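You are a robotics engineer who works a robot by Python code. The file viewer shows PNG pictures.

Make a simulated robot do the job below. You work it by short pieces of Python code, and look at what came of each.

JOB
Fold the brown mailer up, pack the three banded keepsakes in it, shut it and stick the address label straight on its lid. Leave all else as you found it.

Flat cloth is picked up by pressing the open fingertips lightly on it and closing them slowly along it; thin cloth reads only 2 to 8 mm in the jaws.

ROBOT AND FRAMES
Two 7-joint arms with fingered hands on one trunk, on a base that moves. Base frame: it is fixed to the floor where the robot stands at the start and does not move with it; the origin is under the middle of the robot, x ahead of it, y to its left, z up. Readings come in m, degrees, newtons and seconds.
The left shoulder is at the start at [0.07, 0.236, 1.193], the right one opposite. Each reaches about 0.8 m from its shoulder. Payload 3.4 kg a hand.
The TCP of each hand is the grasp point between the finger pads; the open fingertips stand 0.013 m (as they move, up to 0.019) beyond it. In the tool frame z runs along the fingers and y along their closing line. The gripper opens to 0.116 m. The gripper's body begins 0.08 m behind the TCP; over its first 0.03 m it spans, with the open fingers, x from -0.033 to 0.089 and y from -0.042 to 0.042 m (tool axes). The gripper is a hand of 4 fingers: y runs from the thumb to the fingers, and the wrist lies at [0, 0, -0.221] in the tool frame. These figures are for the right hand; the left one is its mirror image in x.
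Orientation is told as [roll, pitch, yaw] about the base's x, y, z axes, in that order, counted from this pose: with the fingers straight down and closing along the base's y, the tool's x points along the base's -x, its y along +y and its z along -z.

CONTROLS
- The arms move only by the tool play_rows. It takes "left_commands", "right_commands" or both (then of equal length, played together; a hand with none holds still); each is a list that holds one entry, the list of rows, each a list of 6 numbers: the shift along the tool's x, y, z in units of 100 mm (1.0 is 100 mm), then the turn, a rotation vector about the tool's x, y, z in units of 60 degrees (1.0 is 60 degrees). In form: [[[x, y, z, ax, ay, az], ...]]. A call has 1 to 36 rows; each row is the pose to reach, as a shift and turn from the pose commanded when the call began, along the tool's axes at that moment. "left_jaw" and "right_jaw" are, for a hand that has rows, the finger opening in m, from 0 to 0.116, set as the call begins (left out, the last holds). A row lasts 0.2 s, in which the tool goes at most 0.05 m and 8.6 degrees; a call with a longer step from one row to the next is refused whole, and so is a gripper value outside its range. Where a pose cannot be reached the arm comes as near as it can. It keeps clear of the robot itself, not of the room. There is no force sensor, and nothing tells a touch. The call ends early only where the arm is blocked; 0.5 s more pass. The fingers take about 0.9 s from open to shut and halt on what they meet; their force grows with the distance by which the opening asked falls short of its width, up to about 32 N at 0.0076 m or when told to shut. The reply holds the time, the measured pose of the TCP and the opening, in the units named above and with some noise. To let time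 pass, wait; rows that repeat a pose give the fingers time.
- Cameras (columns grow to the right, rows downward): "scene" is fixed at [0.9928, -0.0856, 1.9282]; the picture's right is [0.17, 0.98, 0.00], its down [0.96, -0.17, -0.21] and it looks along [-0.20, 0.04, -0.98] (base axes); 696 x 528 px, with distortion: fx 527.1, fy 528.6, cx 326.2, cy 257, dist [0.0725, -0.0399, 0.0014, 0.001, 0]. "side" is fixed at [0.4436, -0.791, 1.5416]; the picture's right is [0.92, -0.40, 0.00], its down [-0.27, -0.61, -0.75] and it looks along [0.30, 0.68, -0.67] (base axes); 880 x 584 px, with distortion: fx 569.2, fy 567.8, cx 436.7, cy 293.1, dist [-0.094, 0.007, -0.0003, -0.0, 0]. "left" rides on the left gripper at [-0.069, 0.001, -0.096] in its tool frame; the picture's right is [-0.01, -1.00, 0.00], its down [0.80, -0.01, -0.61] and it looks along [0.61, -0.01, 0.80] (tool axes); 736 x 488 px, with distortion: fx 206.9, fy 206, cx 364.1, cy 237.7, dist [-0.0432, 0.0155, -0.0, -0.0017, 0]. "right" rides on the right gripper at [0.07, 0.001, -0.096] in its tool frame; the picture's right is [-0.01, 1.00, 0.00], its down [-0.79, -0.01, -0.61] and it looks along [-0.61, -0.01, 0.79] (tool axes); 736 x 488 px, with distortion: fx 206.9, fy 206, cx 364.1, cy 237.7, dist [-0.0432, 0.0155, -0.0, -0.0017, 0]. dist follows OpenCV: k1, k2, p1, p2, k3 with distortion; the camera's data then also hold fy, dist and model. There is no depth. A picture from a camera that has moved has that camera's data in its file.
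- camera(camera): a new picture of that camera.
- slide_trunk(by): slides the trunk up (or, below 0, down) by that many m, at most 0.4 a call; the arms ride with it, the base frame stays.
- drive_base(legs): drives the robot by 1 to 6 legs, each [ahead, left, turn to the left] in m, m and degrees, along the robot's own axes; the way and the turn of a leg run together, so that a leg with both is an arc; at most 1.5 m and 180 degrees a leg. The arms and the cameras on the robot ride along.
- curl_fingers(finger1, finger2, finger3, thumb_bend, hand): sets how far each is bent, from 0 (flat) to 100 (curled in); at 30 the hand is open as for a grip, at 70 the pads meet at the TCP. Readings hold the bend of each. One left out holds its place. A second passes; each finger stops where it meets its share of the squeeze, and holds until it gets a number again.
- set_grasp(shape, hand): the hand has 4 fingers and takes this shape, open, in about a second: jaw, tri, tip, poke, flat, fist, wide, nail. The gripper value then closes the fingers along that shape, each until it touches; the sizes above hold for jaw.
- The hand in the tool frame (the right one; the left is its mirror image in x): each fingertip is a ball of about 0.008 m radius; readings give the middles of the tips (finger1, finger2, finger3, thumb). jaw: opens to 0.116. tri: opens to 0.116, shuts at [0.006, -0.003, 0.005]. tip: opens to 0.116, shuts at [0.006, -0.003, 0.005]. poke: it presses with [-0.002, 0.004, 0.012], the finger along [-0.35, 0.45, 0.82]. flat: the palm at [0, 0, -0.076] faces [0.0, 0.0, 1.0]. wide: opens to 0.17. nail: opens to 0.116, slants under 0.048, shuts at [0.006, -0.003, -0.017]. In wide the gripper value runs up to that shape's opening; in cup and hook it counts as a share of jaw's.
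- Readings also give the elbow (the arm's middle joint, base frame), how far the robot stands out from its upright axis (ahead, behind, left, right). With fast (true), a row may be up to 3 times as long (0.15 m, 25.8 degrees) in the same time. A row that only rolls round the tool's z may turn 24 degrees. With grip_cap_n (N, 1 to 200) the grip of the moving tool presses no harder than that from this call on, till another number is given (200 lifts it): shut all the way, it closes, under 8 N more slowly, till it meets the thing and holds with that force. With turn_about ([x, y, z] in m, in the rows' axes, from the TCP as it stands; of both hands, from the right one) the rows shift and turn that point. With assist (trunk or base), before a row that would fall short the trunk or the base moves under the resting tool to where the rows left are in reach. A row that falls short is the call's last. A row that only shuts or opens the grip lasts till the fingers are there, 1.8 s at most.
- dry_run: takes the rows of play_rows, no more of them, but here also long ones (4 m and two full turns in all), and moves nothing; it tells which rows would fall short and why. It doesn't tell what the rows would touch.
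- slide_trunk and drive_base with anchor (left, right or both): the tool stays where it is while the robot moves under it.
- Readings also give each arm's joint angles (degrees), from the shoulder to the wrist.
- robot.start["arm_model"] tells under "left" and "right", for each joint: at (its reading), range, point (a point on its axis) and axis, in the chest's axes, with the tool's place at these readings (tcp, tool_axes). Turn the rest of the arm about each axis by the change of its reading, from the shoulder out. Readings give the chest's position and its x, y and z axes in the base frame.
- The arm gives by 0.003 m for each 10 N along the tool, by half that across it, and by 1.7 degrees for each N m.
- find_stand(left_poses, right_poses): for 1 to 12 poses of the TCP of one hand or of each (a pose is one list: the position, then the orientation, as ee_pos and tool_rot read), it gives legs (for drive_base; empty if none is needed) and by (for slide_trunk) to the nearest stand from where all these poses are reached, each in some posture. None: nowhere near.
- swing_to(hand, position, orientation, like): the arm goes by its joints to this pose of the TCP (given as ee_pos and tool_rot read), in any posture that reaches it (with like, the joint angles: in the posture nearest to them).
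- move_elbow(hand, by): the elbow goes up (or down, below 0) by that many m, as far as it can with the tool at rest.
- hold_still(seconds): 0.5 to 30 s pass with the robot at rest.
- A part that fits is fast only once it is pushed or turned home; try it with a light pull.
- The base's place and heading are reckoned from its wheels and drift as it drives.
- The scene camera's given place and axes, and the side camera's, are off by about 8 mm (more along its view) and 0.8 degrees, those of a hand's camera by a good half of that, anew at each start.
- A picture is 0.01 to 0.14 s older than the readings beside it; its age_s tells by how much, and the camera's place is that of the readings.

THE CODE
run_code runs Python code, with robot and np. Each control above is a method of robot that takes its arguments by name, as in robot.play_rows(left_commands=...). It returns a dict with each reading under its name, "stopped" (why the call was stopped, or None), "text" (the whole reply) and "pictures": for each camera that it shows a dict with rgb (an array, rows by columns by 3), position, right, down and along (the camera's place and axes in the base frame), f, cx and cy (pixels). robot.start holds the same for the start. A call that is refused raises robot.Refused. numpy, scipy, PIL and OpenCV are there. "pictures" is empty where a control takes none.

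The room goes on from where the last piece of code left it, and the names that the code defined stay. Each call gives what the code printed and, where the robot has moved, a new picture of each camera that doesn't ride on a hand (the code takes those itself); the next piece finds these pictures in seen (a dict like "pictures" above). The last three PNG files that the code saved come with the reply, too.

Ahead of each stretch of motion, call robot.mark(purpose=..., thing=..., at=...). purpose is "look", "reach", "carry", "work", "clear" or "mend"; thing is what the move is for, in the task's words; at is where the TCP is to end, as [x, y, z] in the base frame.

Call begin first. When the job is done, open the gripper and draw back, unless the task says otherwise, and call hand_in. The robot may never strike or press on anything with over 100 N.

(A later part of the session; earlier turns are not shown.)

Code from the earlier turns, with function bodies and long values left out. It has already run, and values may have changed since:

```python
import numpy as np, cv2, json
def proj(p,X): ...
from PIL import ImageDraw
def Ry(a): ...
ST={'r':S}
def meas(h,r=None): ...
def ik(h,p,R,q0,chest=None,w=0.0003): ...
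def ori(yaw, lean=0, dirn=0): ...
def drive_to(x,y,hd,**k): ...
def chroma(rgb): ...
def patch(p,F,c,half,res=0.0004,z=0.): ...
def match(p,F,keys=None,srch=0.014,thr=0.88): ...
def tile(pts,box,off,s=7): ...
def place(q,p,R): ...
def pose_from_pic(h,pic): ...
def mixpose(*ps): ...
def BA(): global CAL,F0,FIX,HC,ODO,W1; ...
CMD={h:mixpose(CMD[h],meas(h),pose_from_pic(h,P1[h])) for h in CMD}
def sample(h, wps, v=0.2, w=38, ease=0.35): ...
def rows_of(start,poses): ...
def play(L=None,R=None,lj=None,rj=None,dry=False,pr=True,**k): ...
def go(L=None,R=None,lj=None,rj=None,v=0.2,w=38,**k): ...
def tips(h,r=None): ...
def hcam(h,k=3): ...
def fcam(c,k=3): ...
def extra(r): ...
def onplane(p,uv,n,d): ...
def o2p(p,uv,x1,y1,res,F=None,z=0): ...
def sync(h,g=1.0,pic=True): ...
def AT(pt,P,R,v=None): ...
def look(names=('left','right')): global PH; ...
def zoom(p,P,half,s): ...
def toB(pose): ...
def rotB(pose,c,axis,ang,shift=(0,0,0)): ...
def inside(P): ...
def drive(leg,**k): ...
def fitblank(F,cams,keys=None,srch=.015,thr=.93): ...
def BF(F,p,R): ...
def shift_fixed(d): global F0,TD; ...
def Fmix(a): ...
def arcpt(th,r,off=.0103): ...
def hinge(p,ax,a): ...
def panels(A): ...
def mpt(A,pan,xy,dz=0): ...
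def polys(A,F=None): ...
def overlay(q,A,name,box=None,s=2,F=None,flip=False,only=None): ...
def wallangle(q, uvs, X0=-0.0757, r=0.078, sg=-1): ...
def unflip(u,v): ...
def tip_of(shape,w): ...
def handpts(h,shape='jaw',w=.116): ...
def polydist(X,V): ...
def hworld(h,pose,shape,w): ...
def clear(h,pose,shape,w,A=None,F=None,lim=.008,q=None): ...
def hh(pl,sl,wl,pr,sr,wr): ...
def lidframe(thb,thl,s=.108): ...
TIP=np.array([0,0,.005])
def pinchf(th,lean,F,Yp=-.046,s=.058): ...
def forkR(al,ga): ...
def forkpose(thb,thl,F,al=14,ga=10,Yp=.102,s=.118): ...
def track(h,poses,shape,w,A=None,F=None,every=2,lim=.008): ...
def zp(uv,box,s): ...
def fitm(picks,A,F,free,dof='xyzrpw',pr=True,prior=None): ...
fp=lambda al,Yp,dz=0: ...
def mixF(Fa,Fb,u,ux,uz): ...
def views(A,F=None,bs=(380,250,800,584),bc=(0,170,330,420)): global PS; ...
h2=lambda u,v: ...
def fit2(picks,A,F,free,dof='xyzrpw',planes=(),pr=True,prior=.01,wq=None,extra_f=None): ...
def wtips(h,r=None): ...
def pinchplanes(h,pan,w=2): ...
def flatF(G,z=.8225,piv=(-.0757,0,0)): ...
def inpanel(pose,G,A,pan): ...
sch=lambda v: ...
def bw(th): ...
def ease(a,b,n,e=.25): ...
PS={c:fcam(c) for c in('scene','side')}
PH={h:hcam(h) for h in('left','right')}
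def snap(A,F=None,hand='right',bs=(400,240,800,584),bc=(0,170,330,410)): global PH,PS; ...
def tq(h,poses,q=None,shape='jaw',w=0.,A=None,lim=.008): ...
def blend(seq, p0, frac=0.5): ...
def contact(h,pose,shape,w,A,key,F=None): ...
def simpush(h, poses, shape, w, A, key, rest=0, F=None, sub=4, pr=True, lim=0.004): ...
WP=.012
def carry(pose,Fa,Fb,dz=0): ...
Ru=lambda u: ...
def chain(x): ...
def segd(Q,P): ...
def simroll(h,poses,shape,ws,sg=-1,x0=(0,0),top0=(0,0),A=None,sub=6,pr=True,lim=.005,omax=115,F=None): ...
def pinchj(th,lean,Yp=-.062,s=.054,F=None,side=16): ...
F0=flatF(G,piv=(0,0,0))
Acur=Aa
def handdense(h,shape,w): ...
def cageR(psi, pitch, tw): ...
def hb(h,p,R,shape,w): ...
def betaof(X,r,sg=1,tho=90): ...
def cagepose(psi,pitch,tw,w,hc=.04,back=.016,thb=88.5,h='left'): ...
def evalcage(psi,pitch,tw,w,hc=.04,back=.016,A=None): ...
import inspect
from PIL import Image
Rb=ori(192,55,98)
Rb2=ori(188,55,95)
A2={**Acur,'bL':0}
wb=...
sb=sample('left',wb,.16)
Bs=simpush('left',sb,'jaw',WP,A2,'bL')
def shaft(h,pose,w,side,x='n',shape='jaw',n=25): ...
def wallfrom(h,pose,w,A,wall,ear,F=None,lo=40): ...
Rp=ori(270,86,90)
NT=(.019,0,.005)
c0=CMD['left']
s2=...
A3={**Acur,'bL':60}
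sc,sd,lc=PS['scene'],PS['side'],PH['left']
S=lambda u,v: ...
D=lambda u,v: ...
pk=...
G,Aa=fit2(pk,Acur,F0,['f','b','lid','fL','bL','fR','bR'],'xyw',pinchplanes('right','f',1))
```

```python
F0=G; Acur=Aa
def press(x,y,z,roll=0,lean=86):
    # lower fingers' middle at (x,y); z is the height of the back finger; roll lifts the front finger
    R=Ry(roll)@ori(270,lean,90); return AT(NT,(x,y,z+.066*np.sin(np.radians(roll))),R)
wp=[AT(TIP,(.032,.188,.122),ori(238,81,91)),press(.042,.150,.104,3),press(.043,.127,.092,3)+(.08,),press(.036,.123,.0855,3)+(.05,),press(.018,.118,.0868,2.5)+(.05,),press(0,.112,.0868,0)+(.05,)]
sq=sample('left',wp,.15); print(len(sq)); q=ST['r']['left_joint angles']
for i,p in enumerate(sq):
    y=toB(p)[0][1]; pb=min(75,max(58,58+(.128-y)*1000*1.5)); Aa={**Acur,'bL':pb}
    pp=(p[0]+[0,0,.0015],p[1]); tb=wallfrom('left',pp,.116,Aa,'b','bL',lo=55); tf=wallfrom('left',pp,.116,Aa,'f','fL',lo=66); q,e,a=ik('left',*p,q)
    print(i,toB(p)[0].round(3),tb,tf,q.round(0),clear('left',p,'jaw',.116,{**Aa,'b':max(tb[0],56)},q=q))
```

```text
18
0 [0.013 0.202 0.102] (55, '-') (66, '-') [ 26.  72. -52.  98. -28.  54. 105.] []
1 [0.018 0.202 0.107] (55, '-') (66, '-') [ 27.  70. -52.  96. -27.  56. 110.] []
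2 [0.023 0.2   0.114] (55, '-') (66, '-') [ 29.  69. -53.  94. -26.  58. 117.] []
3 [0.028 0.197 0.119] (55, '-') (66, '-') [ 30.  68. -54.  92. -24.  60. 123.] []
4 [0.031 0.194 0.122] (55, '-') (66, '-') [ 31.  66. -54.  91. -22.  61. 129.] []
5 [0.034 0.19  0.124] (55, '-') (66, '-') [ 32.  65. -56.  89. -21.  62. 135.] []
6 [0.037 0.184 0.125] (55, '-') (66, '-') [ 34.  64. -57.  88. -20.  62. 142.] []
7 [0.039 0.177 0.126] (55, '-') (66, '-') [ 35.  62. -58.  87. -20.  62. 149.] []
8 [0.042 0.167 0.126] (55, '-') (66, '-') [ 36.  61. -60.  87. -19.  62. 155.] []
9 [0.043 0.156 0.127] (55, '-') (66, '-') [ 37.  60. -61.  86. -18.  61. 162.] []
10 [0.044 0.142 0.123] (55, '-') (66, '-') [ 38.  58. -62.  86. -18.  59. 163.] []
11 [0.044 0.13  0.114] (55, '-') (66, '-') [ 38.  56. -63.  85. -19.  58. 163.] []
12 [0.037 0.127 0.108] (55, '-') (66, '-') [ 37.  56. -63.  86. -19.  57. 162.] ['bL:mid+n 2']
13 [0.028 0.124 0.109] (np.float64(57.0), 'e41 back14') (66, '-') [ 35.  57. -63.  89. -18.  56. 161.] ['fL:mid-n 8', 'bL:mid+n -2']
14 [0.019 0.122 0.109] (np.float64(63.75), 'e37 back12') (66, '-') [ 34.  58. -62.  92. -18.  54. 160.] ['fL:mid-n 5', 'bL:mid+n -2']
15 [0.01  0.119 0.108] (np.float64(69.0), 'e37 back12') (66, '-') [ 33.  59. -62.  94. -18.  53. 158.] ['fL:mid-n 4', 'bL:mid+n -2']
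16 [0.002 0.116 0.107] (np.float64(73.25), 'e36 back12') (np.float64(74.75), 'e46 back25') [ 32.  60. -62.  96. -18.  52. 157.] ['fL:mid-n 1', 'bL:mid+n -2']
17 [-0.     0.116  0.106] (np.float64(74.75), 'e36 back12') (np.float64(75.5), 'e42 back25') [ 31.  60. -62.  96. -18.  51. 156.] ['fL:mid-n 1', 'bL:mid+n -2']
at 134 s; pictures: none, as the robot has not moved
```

```python
sq=sample('left',[wp[0],wp[1],press(.043,.128,.094,3)+(.1,)],.15)
play(sq,dry=True)
robot.mark(purpose='reach',thing='top edges of the left ears of the brown mailer',at=[float(x) for x in sq[-1][0]])
r=play(sq,lj=.116); print(r['left_fingertips']); print(((wtips('left')-F0[0])@F0[1]).round(4))
snap(Acur,F0,'left')
```

```text
12 rows: every row is in reach
left fingertips at the last pose, as now bent (base frame): [[0.799, -0.325, 0.959], [0.797, -0.324, 0.921], [0.769, -0.322, 0.922], [0.771, -0.325, 0.959]]
left B [0.0438 0.1311 0.1171] err mm [-0.2 -0.5  0.4] rot [-0.1  0.1  0.2] open 0.1159 q [ 37.  57. -62.  87. -19.  58. 163.]
right B [-0.0851 -0.0572  0.0559] err mm [-1.8  0.2  3.6] rot [ 0.4  0.1 -0.5] open 0.0059 q [  64.   52.  -86.  130. -115.   70.   71.]
t 136.9 stopped None
[[-0.0192, 0.0657, 0.0053], [0.0188, 0.066, 0.0052], [0.0186, -0.0659, 0.0051], [-0.0183, -0.0659, 0.0051]]
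[[ 0.1104  0.1248  0.1323]
 [ 0.1087  0.1275  0.0944]
 [-0.023   0.1271  0.1018]
 [-0.021   0.1246  0.1385]]
at 137 s; pictures: scene, side, b.png, a.png, c.png
```

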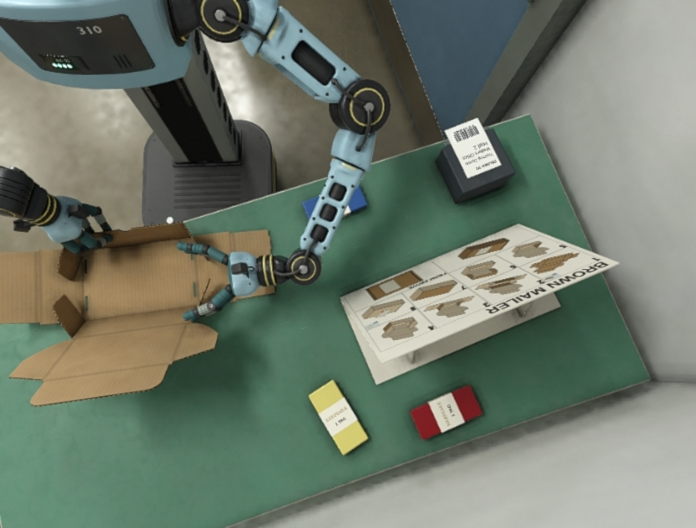

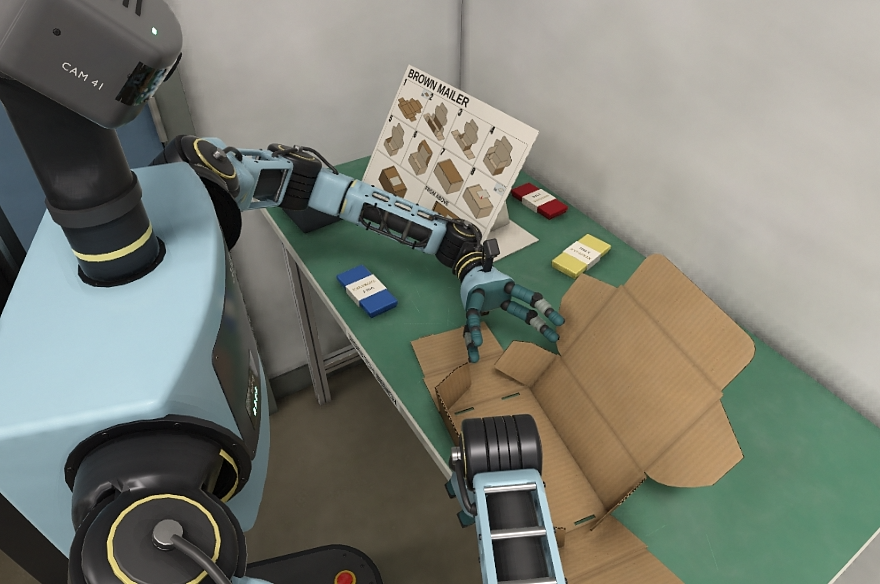

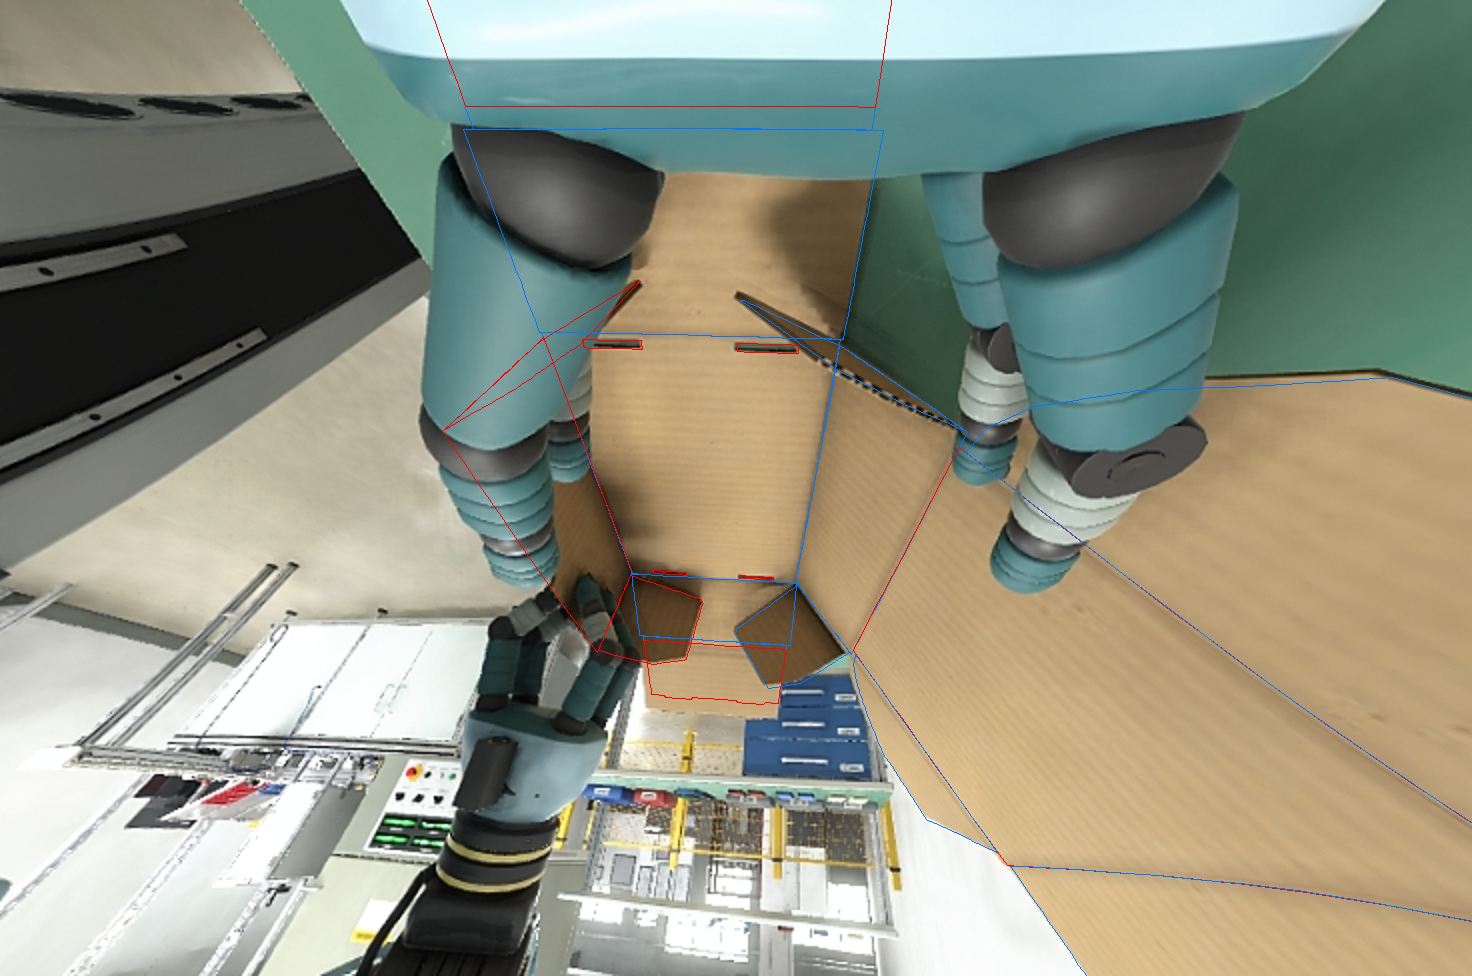

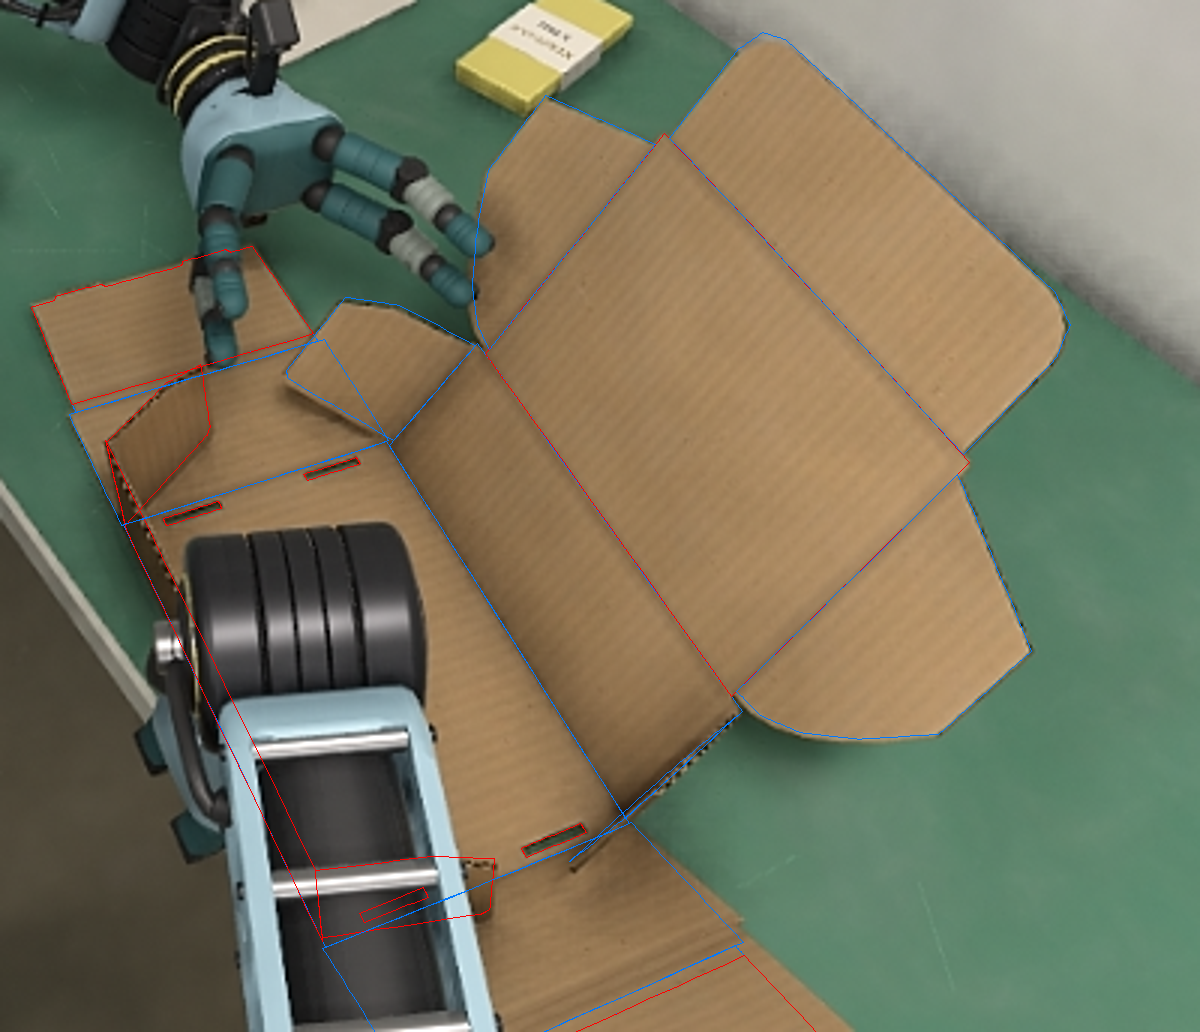

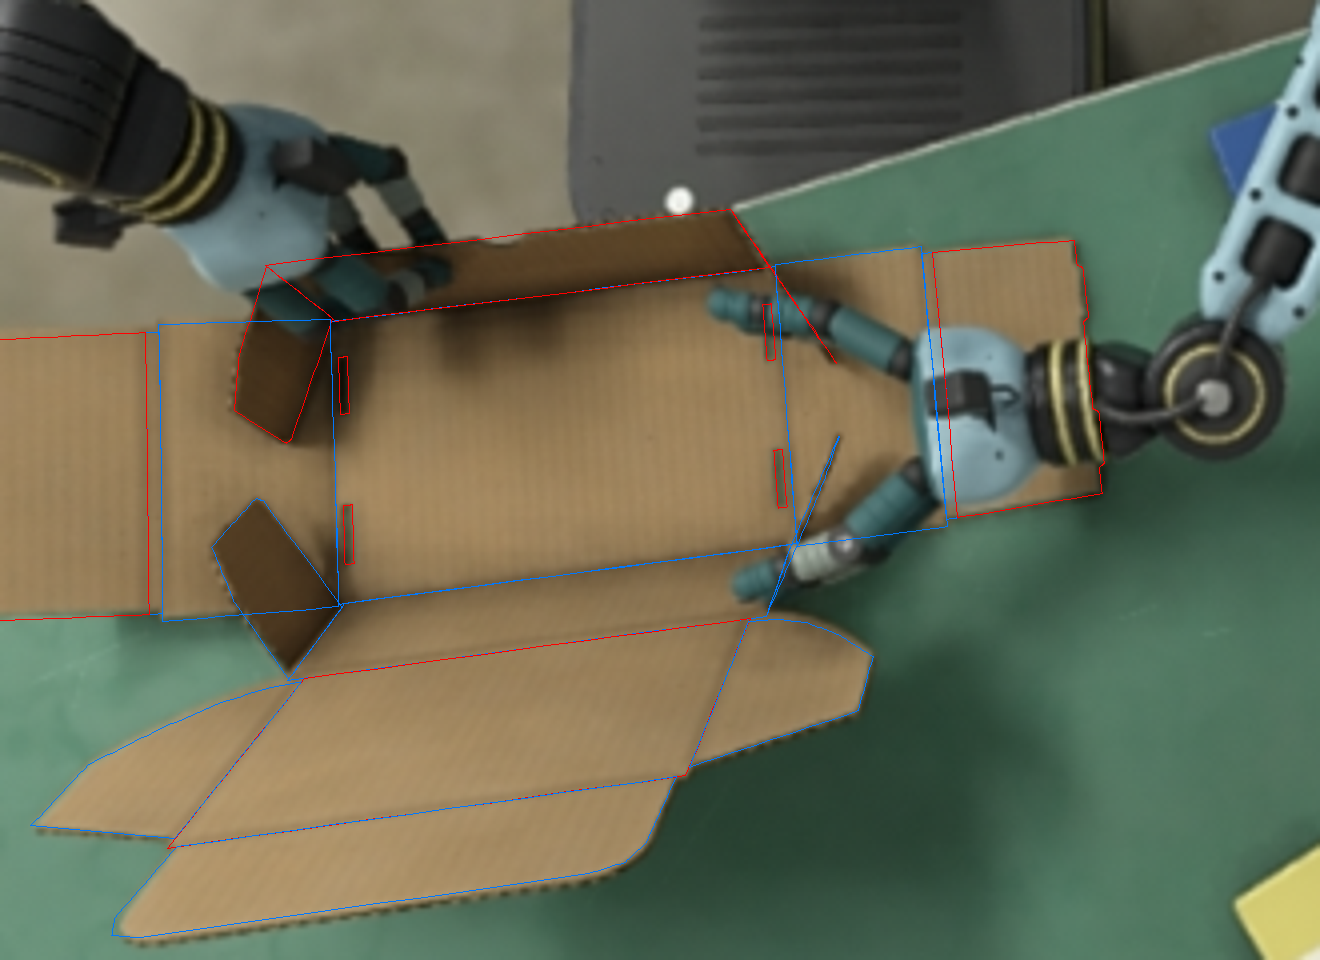

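```python
sq=sample('left',[press(.040,.121,.0875,3),press(.033,.119,.0860,3),press(.017,.115,.0872,2.5),press(0,.110,.0872,0)],.05); print(len(sq))
robot.mark(purpose='work',thing='stand the back wall of the brown mailer up by its left ear',at=[float(x) for x in sq[-1][0]])
r=play(sq); print(r['left_fingertips']); print(((wtips('left')-F0[0])@F0[1]).round(4))
Acur.update(b=75,bL=72)
snap(Acur,F0,'left')
```

```text
8
left B [0.0001 0.1134 0.1076] err mm [ 0.1 -0.3  1.1] rot [0.1 0.  0.2] open 0.1159 q [ 31.  61. -62.  98. -18.  50. 156.]
right B [-0.0851 -0.0572  0.0559] err mm [-1.8  0.2  3.6] rot [ 0.4  0.1 -0.6] open 0.006 q [  64.   52.  -86.  130. -115.   70.   71.]
t 139.0 stopped None
[[-0.0192, 0.0657, 0.0053], [0.0188, 0.066, 0.0052], [0.0186, -0.0659, 0.0051], [-0.0183, -0.0659, 0.0051]]
[[ 0.0659  0.1069  0.1264]
 [ 0.0662  0.1097  0.0885]
 [-0.0657  0.1094  0.0887]
 [-0.0657  0.1068  0.1255]]
at 139 s; pictures: scene, side, b.png, a.png, c.png
```

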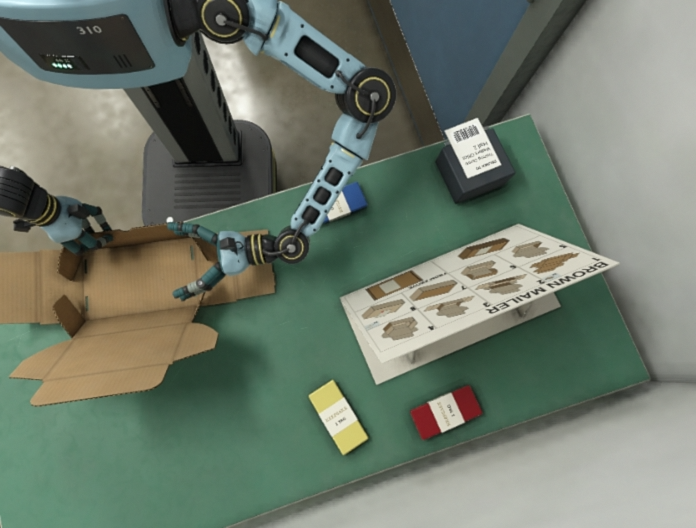

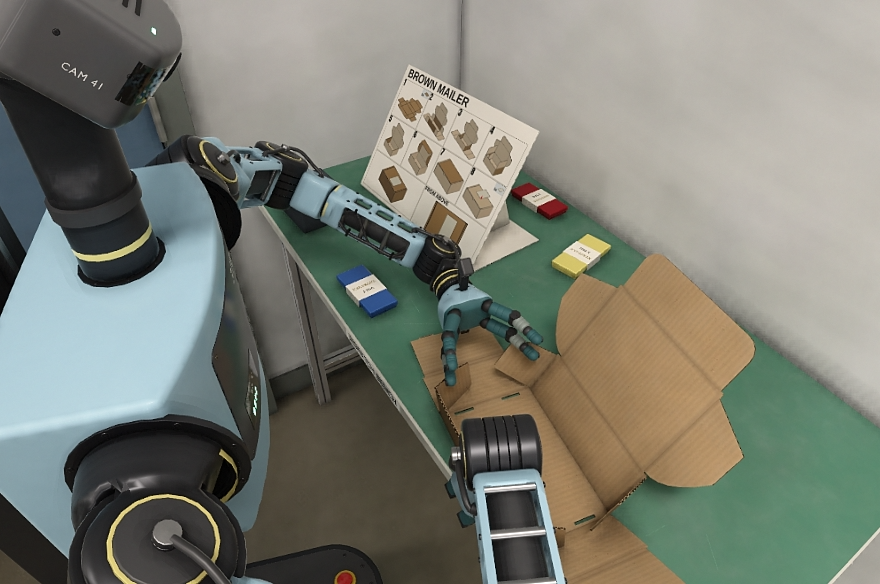

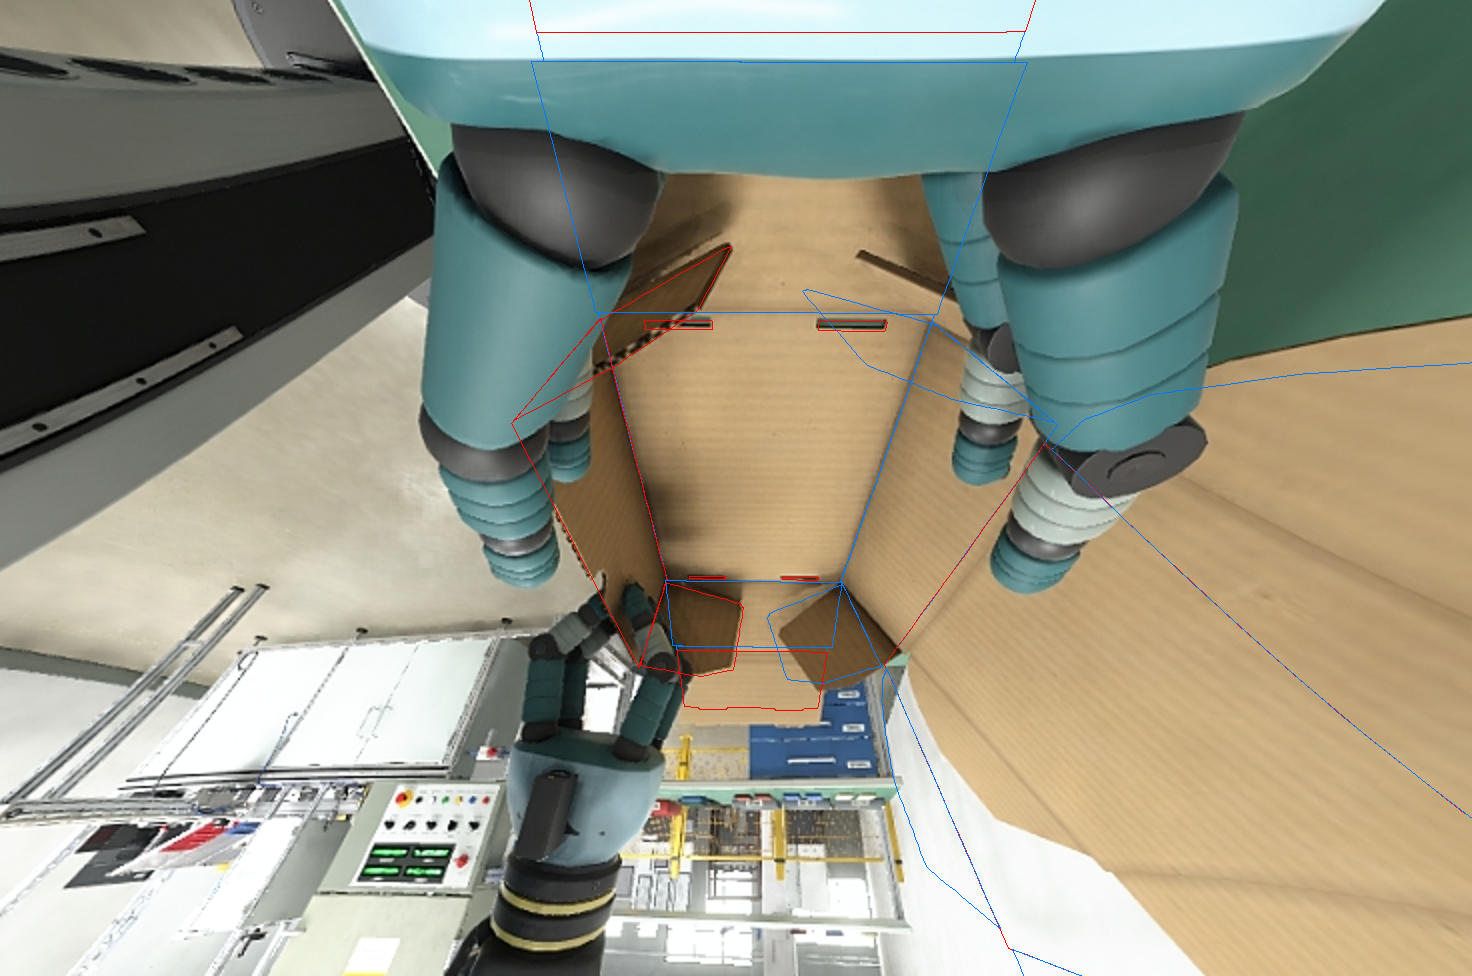

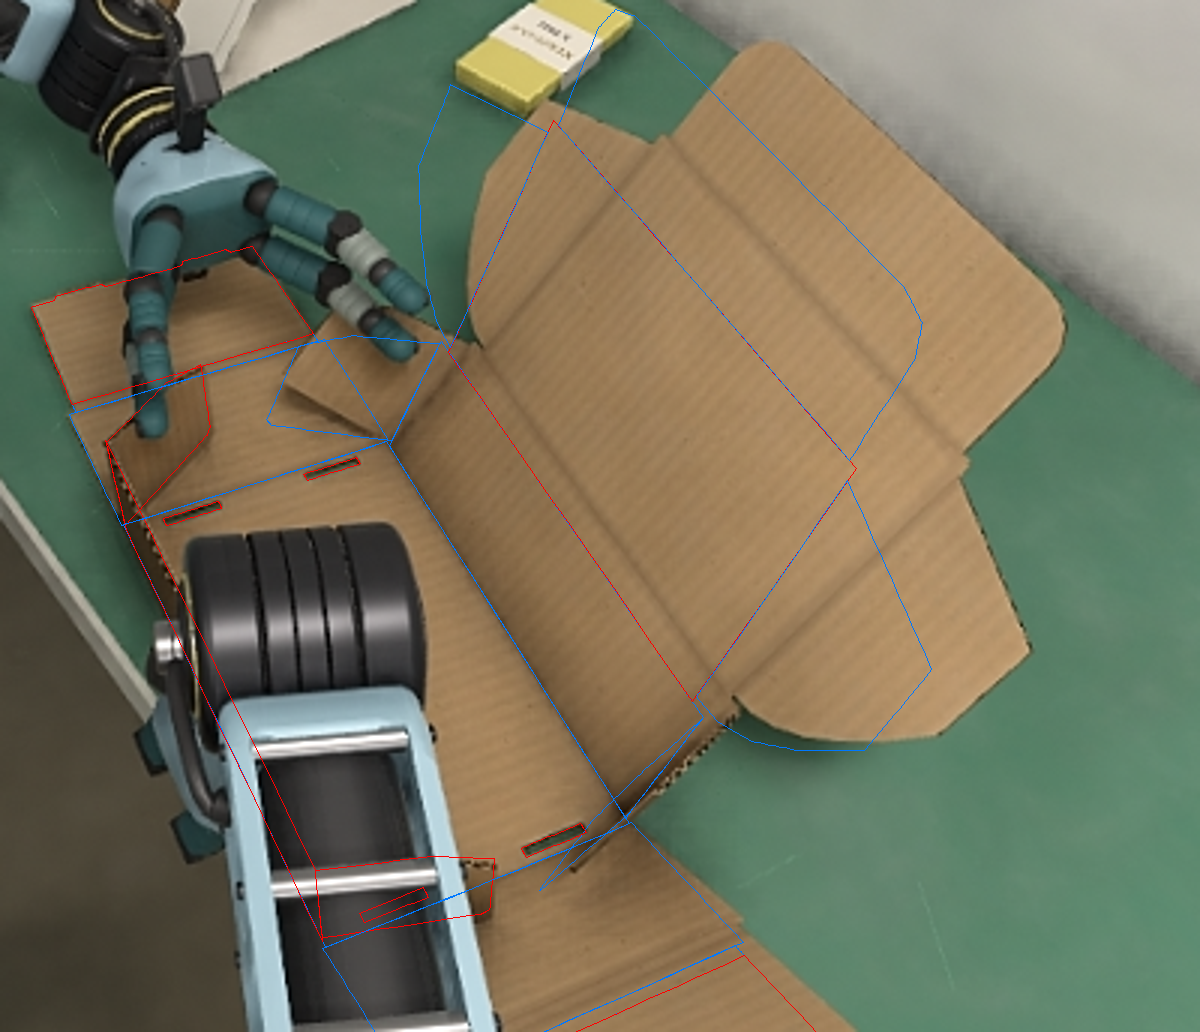

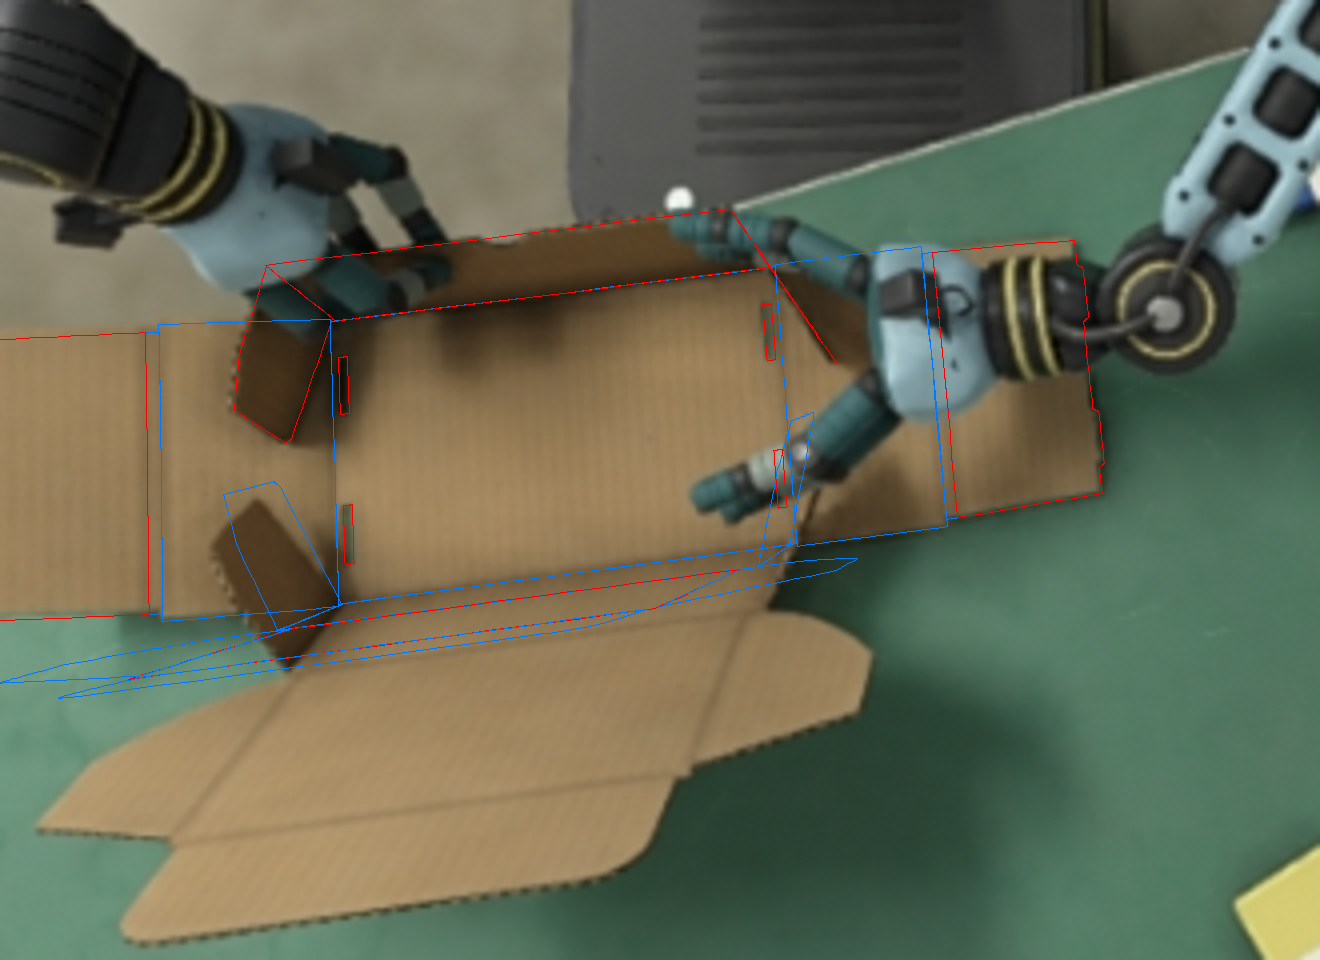

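```python
Acur.update(b=56,bL=58.3)
def ovh(q,box,z,name,A,h='left',w=.116,shape='jaw',F=None,keys=None):
    F=F or F0; im=Image.fromarray(q['rgb']).crop(box); im=im.resize((im.width*z,im.height*z),Image.BICUBIC); d=ImageDraw.Draw(im); T=lambda P:[((u+.5-box[0])*z,(v+.5-box[1])*z) for u,v in proj(q,P)]
    for k,V in polys(A,F).items():
        if keys is None or k in keys:
            for u in T(V): d.ellipse([u[0]-2,u[1]-2,u[0]+2,u[1]+2],fill=(255,0,0))
    if h:
        X,r,N=hworld(h,meas(h),shape,w)
        for P,rr,n in zip(X,r,N):
            if n[:3] in('tip','mid') and n[-1]=='n':
                u=T(P[None])[0]; s=rr/np.linalg.norm(P-q['position'])*q['f']*z
                if n[:3]=='tip': d.ellipse([u[0]-s,u[1]-s,u[0]+s,u[1]+s],outline=(255,255,0))
                else: d.ellipse([u[0]-1,u[1]-1,u[0]+1,u[1]+1],fill=(255,255,0))
    im.save(name)
ovh(PS['side'],(420,290,580,410),8,'a.png',Acur,keys=['bL','fL'])
ovh(PH['right'],(220,260,400,400),7,'b.png',Acur,keys=['bL','fL'])
ovh(PH['left'],(200,220,480,400),5,'c.png',Acur,keys=['bL','fL'])
```

```text
at 139 s; pictures: a.png, b.png, c.png
```

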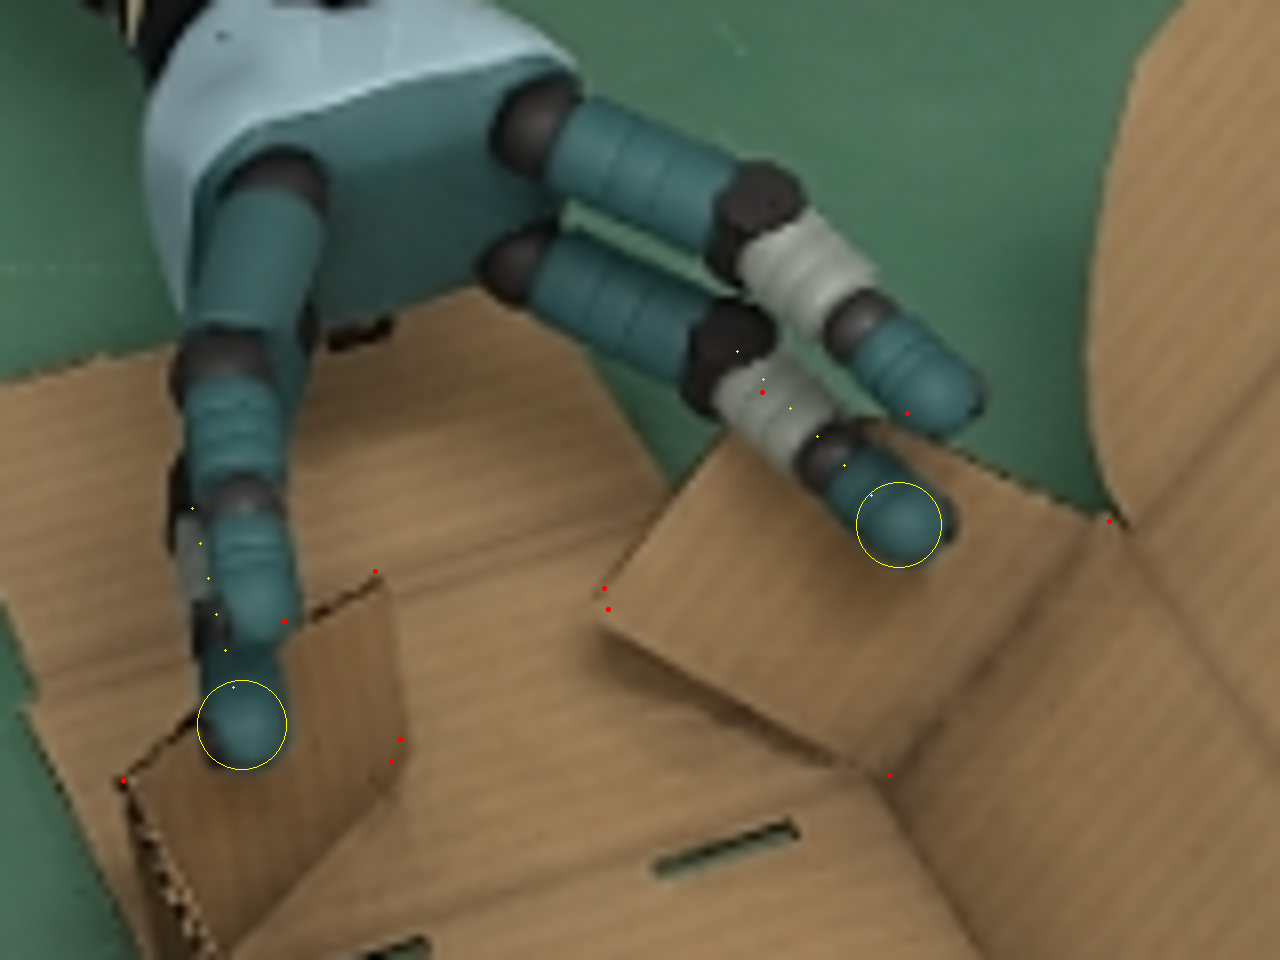

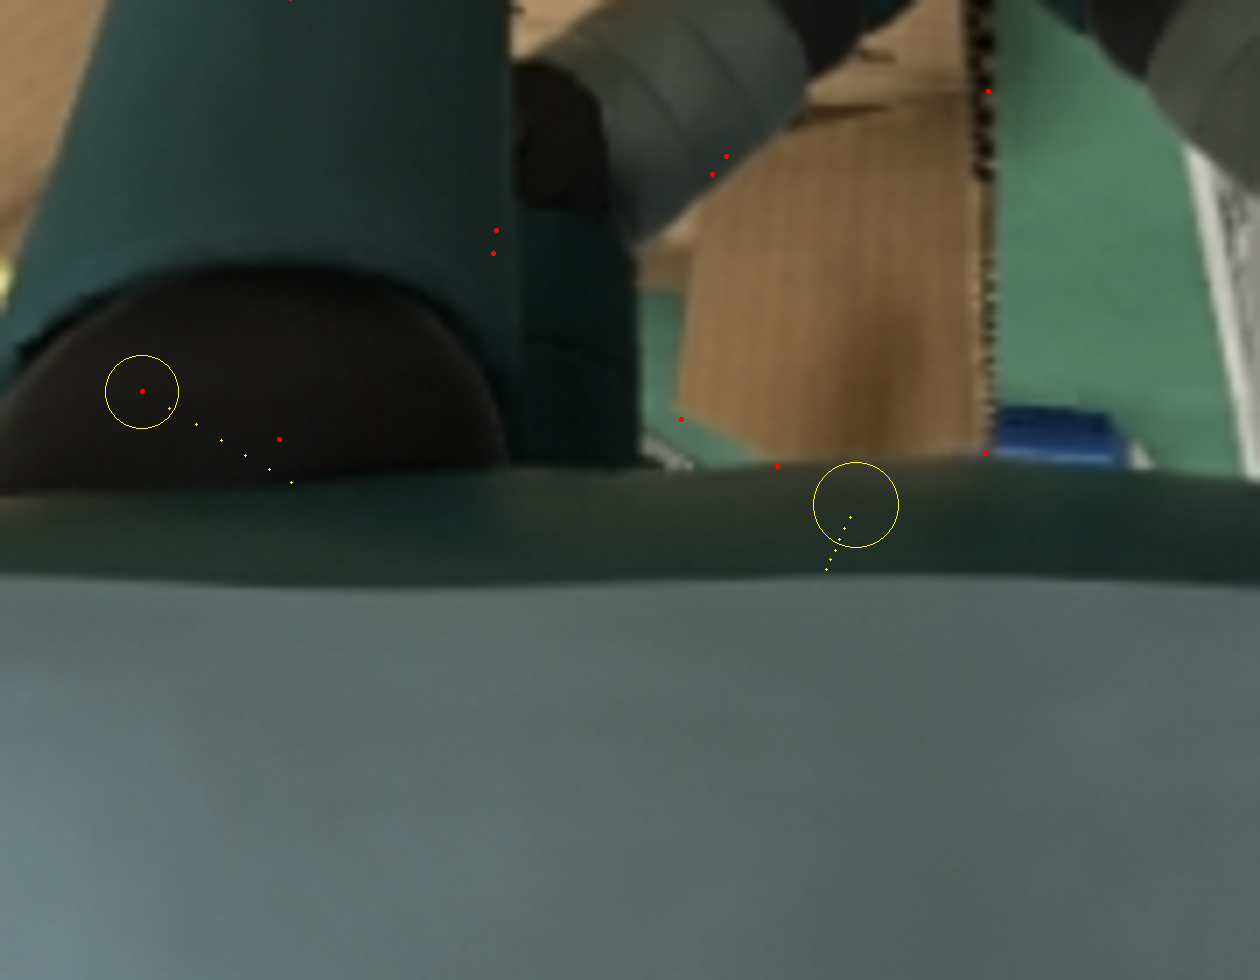

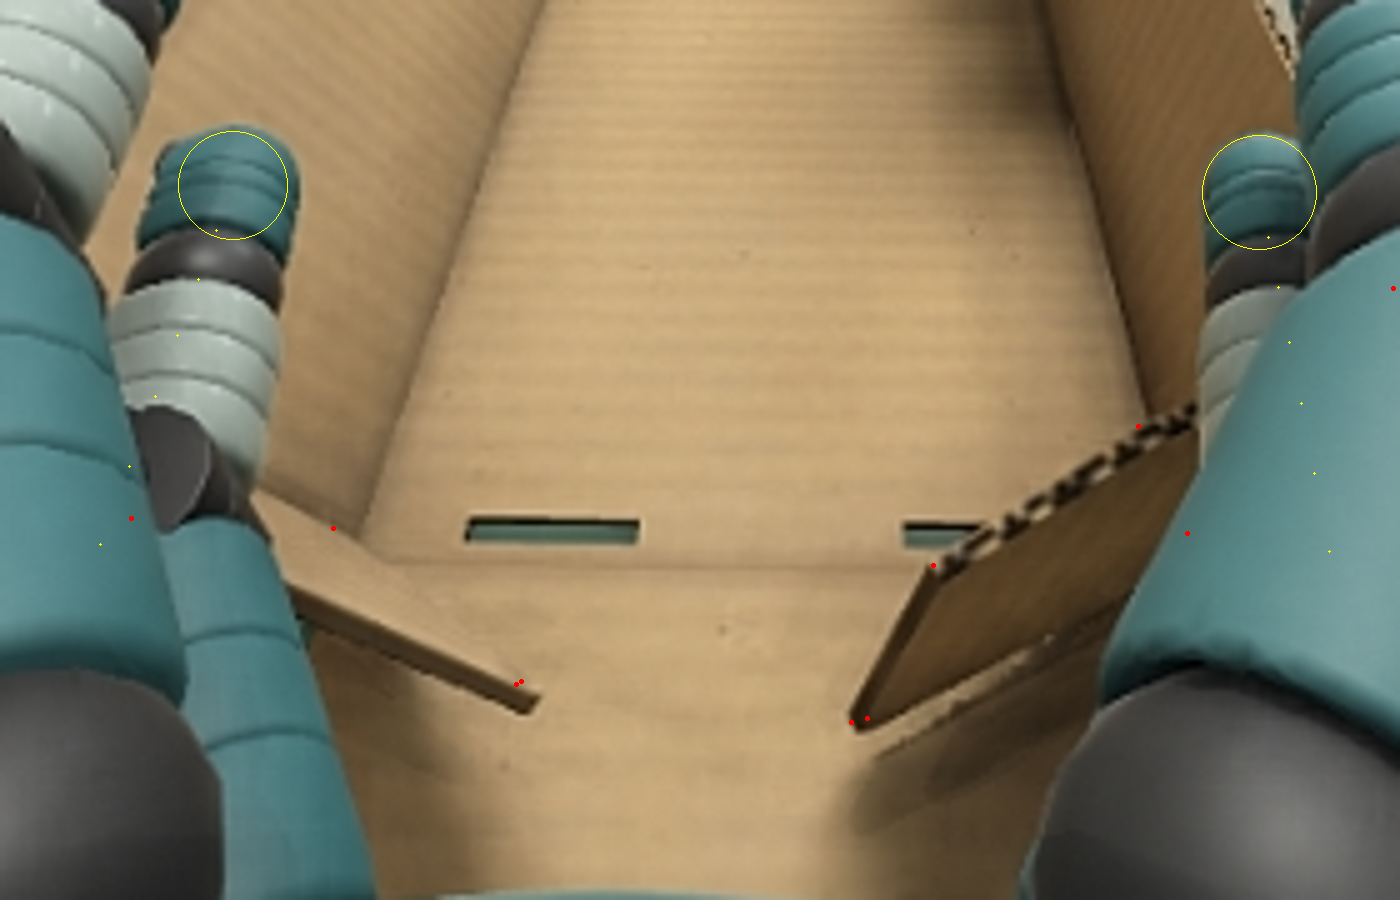

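```python
sq=sample('left',[press(.022,.116,.0895,2.5),press(.042,.119,.0865,3),press(.042,.118,.0805,3)+(.04,),press(.033,.117,.0805,3)+(.05,),press(.017,.114,.0822,3)+(.05,),press(0,.110,.0828,1)+(.05,)],.08); print(len(sq))
robot.mark(purpose='mend',thing='stand the back wall of the brown mailer up by its left ear',at=[float(x) for x in sq[-1][0]])
r=play(sq); print(r['left_fingertips']); print(((wtips('left')-F0[0])@F0[1]).round(4))
Acur.update(b=75,bL=70)
snap(Acur,F0,'left')
```

```text
10
left B [0.0009 0.1138 0.1043] err mm [0.6 0.1 1. ] rot [ 0.3 -0.   0.4] open 0.1158 q [ 31.  60. -62.  97. -18.  50. 157.]
right B [-0.0852 -0.0572  0.0558] err mm [-1.9  0.2  3.5] rot [ 0.3  0.1 -0.6] open 0.006 q [  64.   52.  -86.  130. -115.   70.   71.]
t 141.4 stopped None
[[-0.0192, 0.0657, 0.0053], [0.0193, 0.067, 0.0039], [0.0186, -0.0659, 0.0051], [-0.0183, -0.0659, 0.0051]]
[[ 0.067   0.1076  0.1219]
 [ 0.0676  0.1118  0.0836]
 [-0.0653  0.1096  0.0865]
 [-0.0646  0.1069  0.1233]]
at 141 s; pictures: scene, side, b.png, a.png, c.png
```

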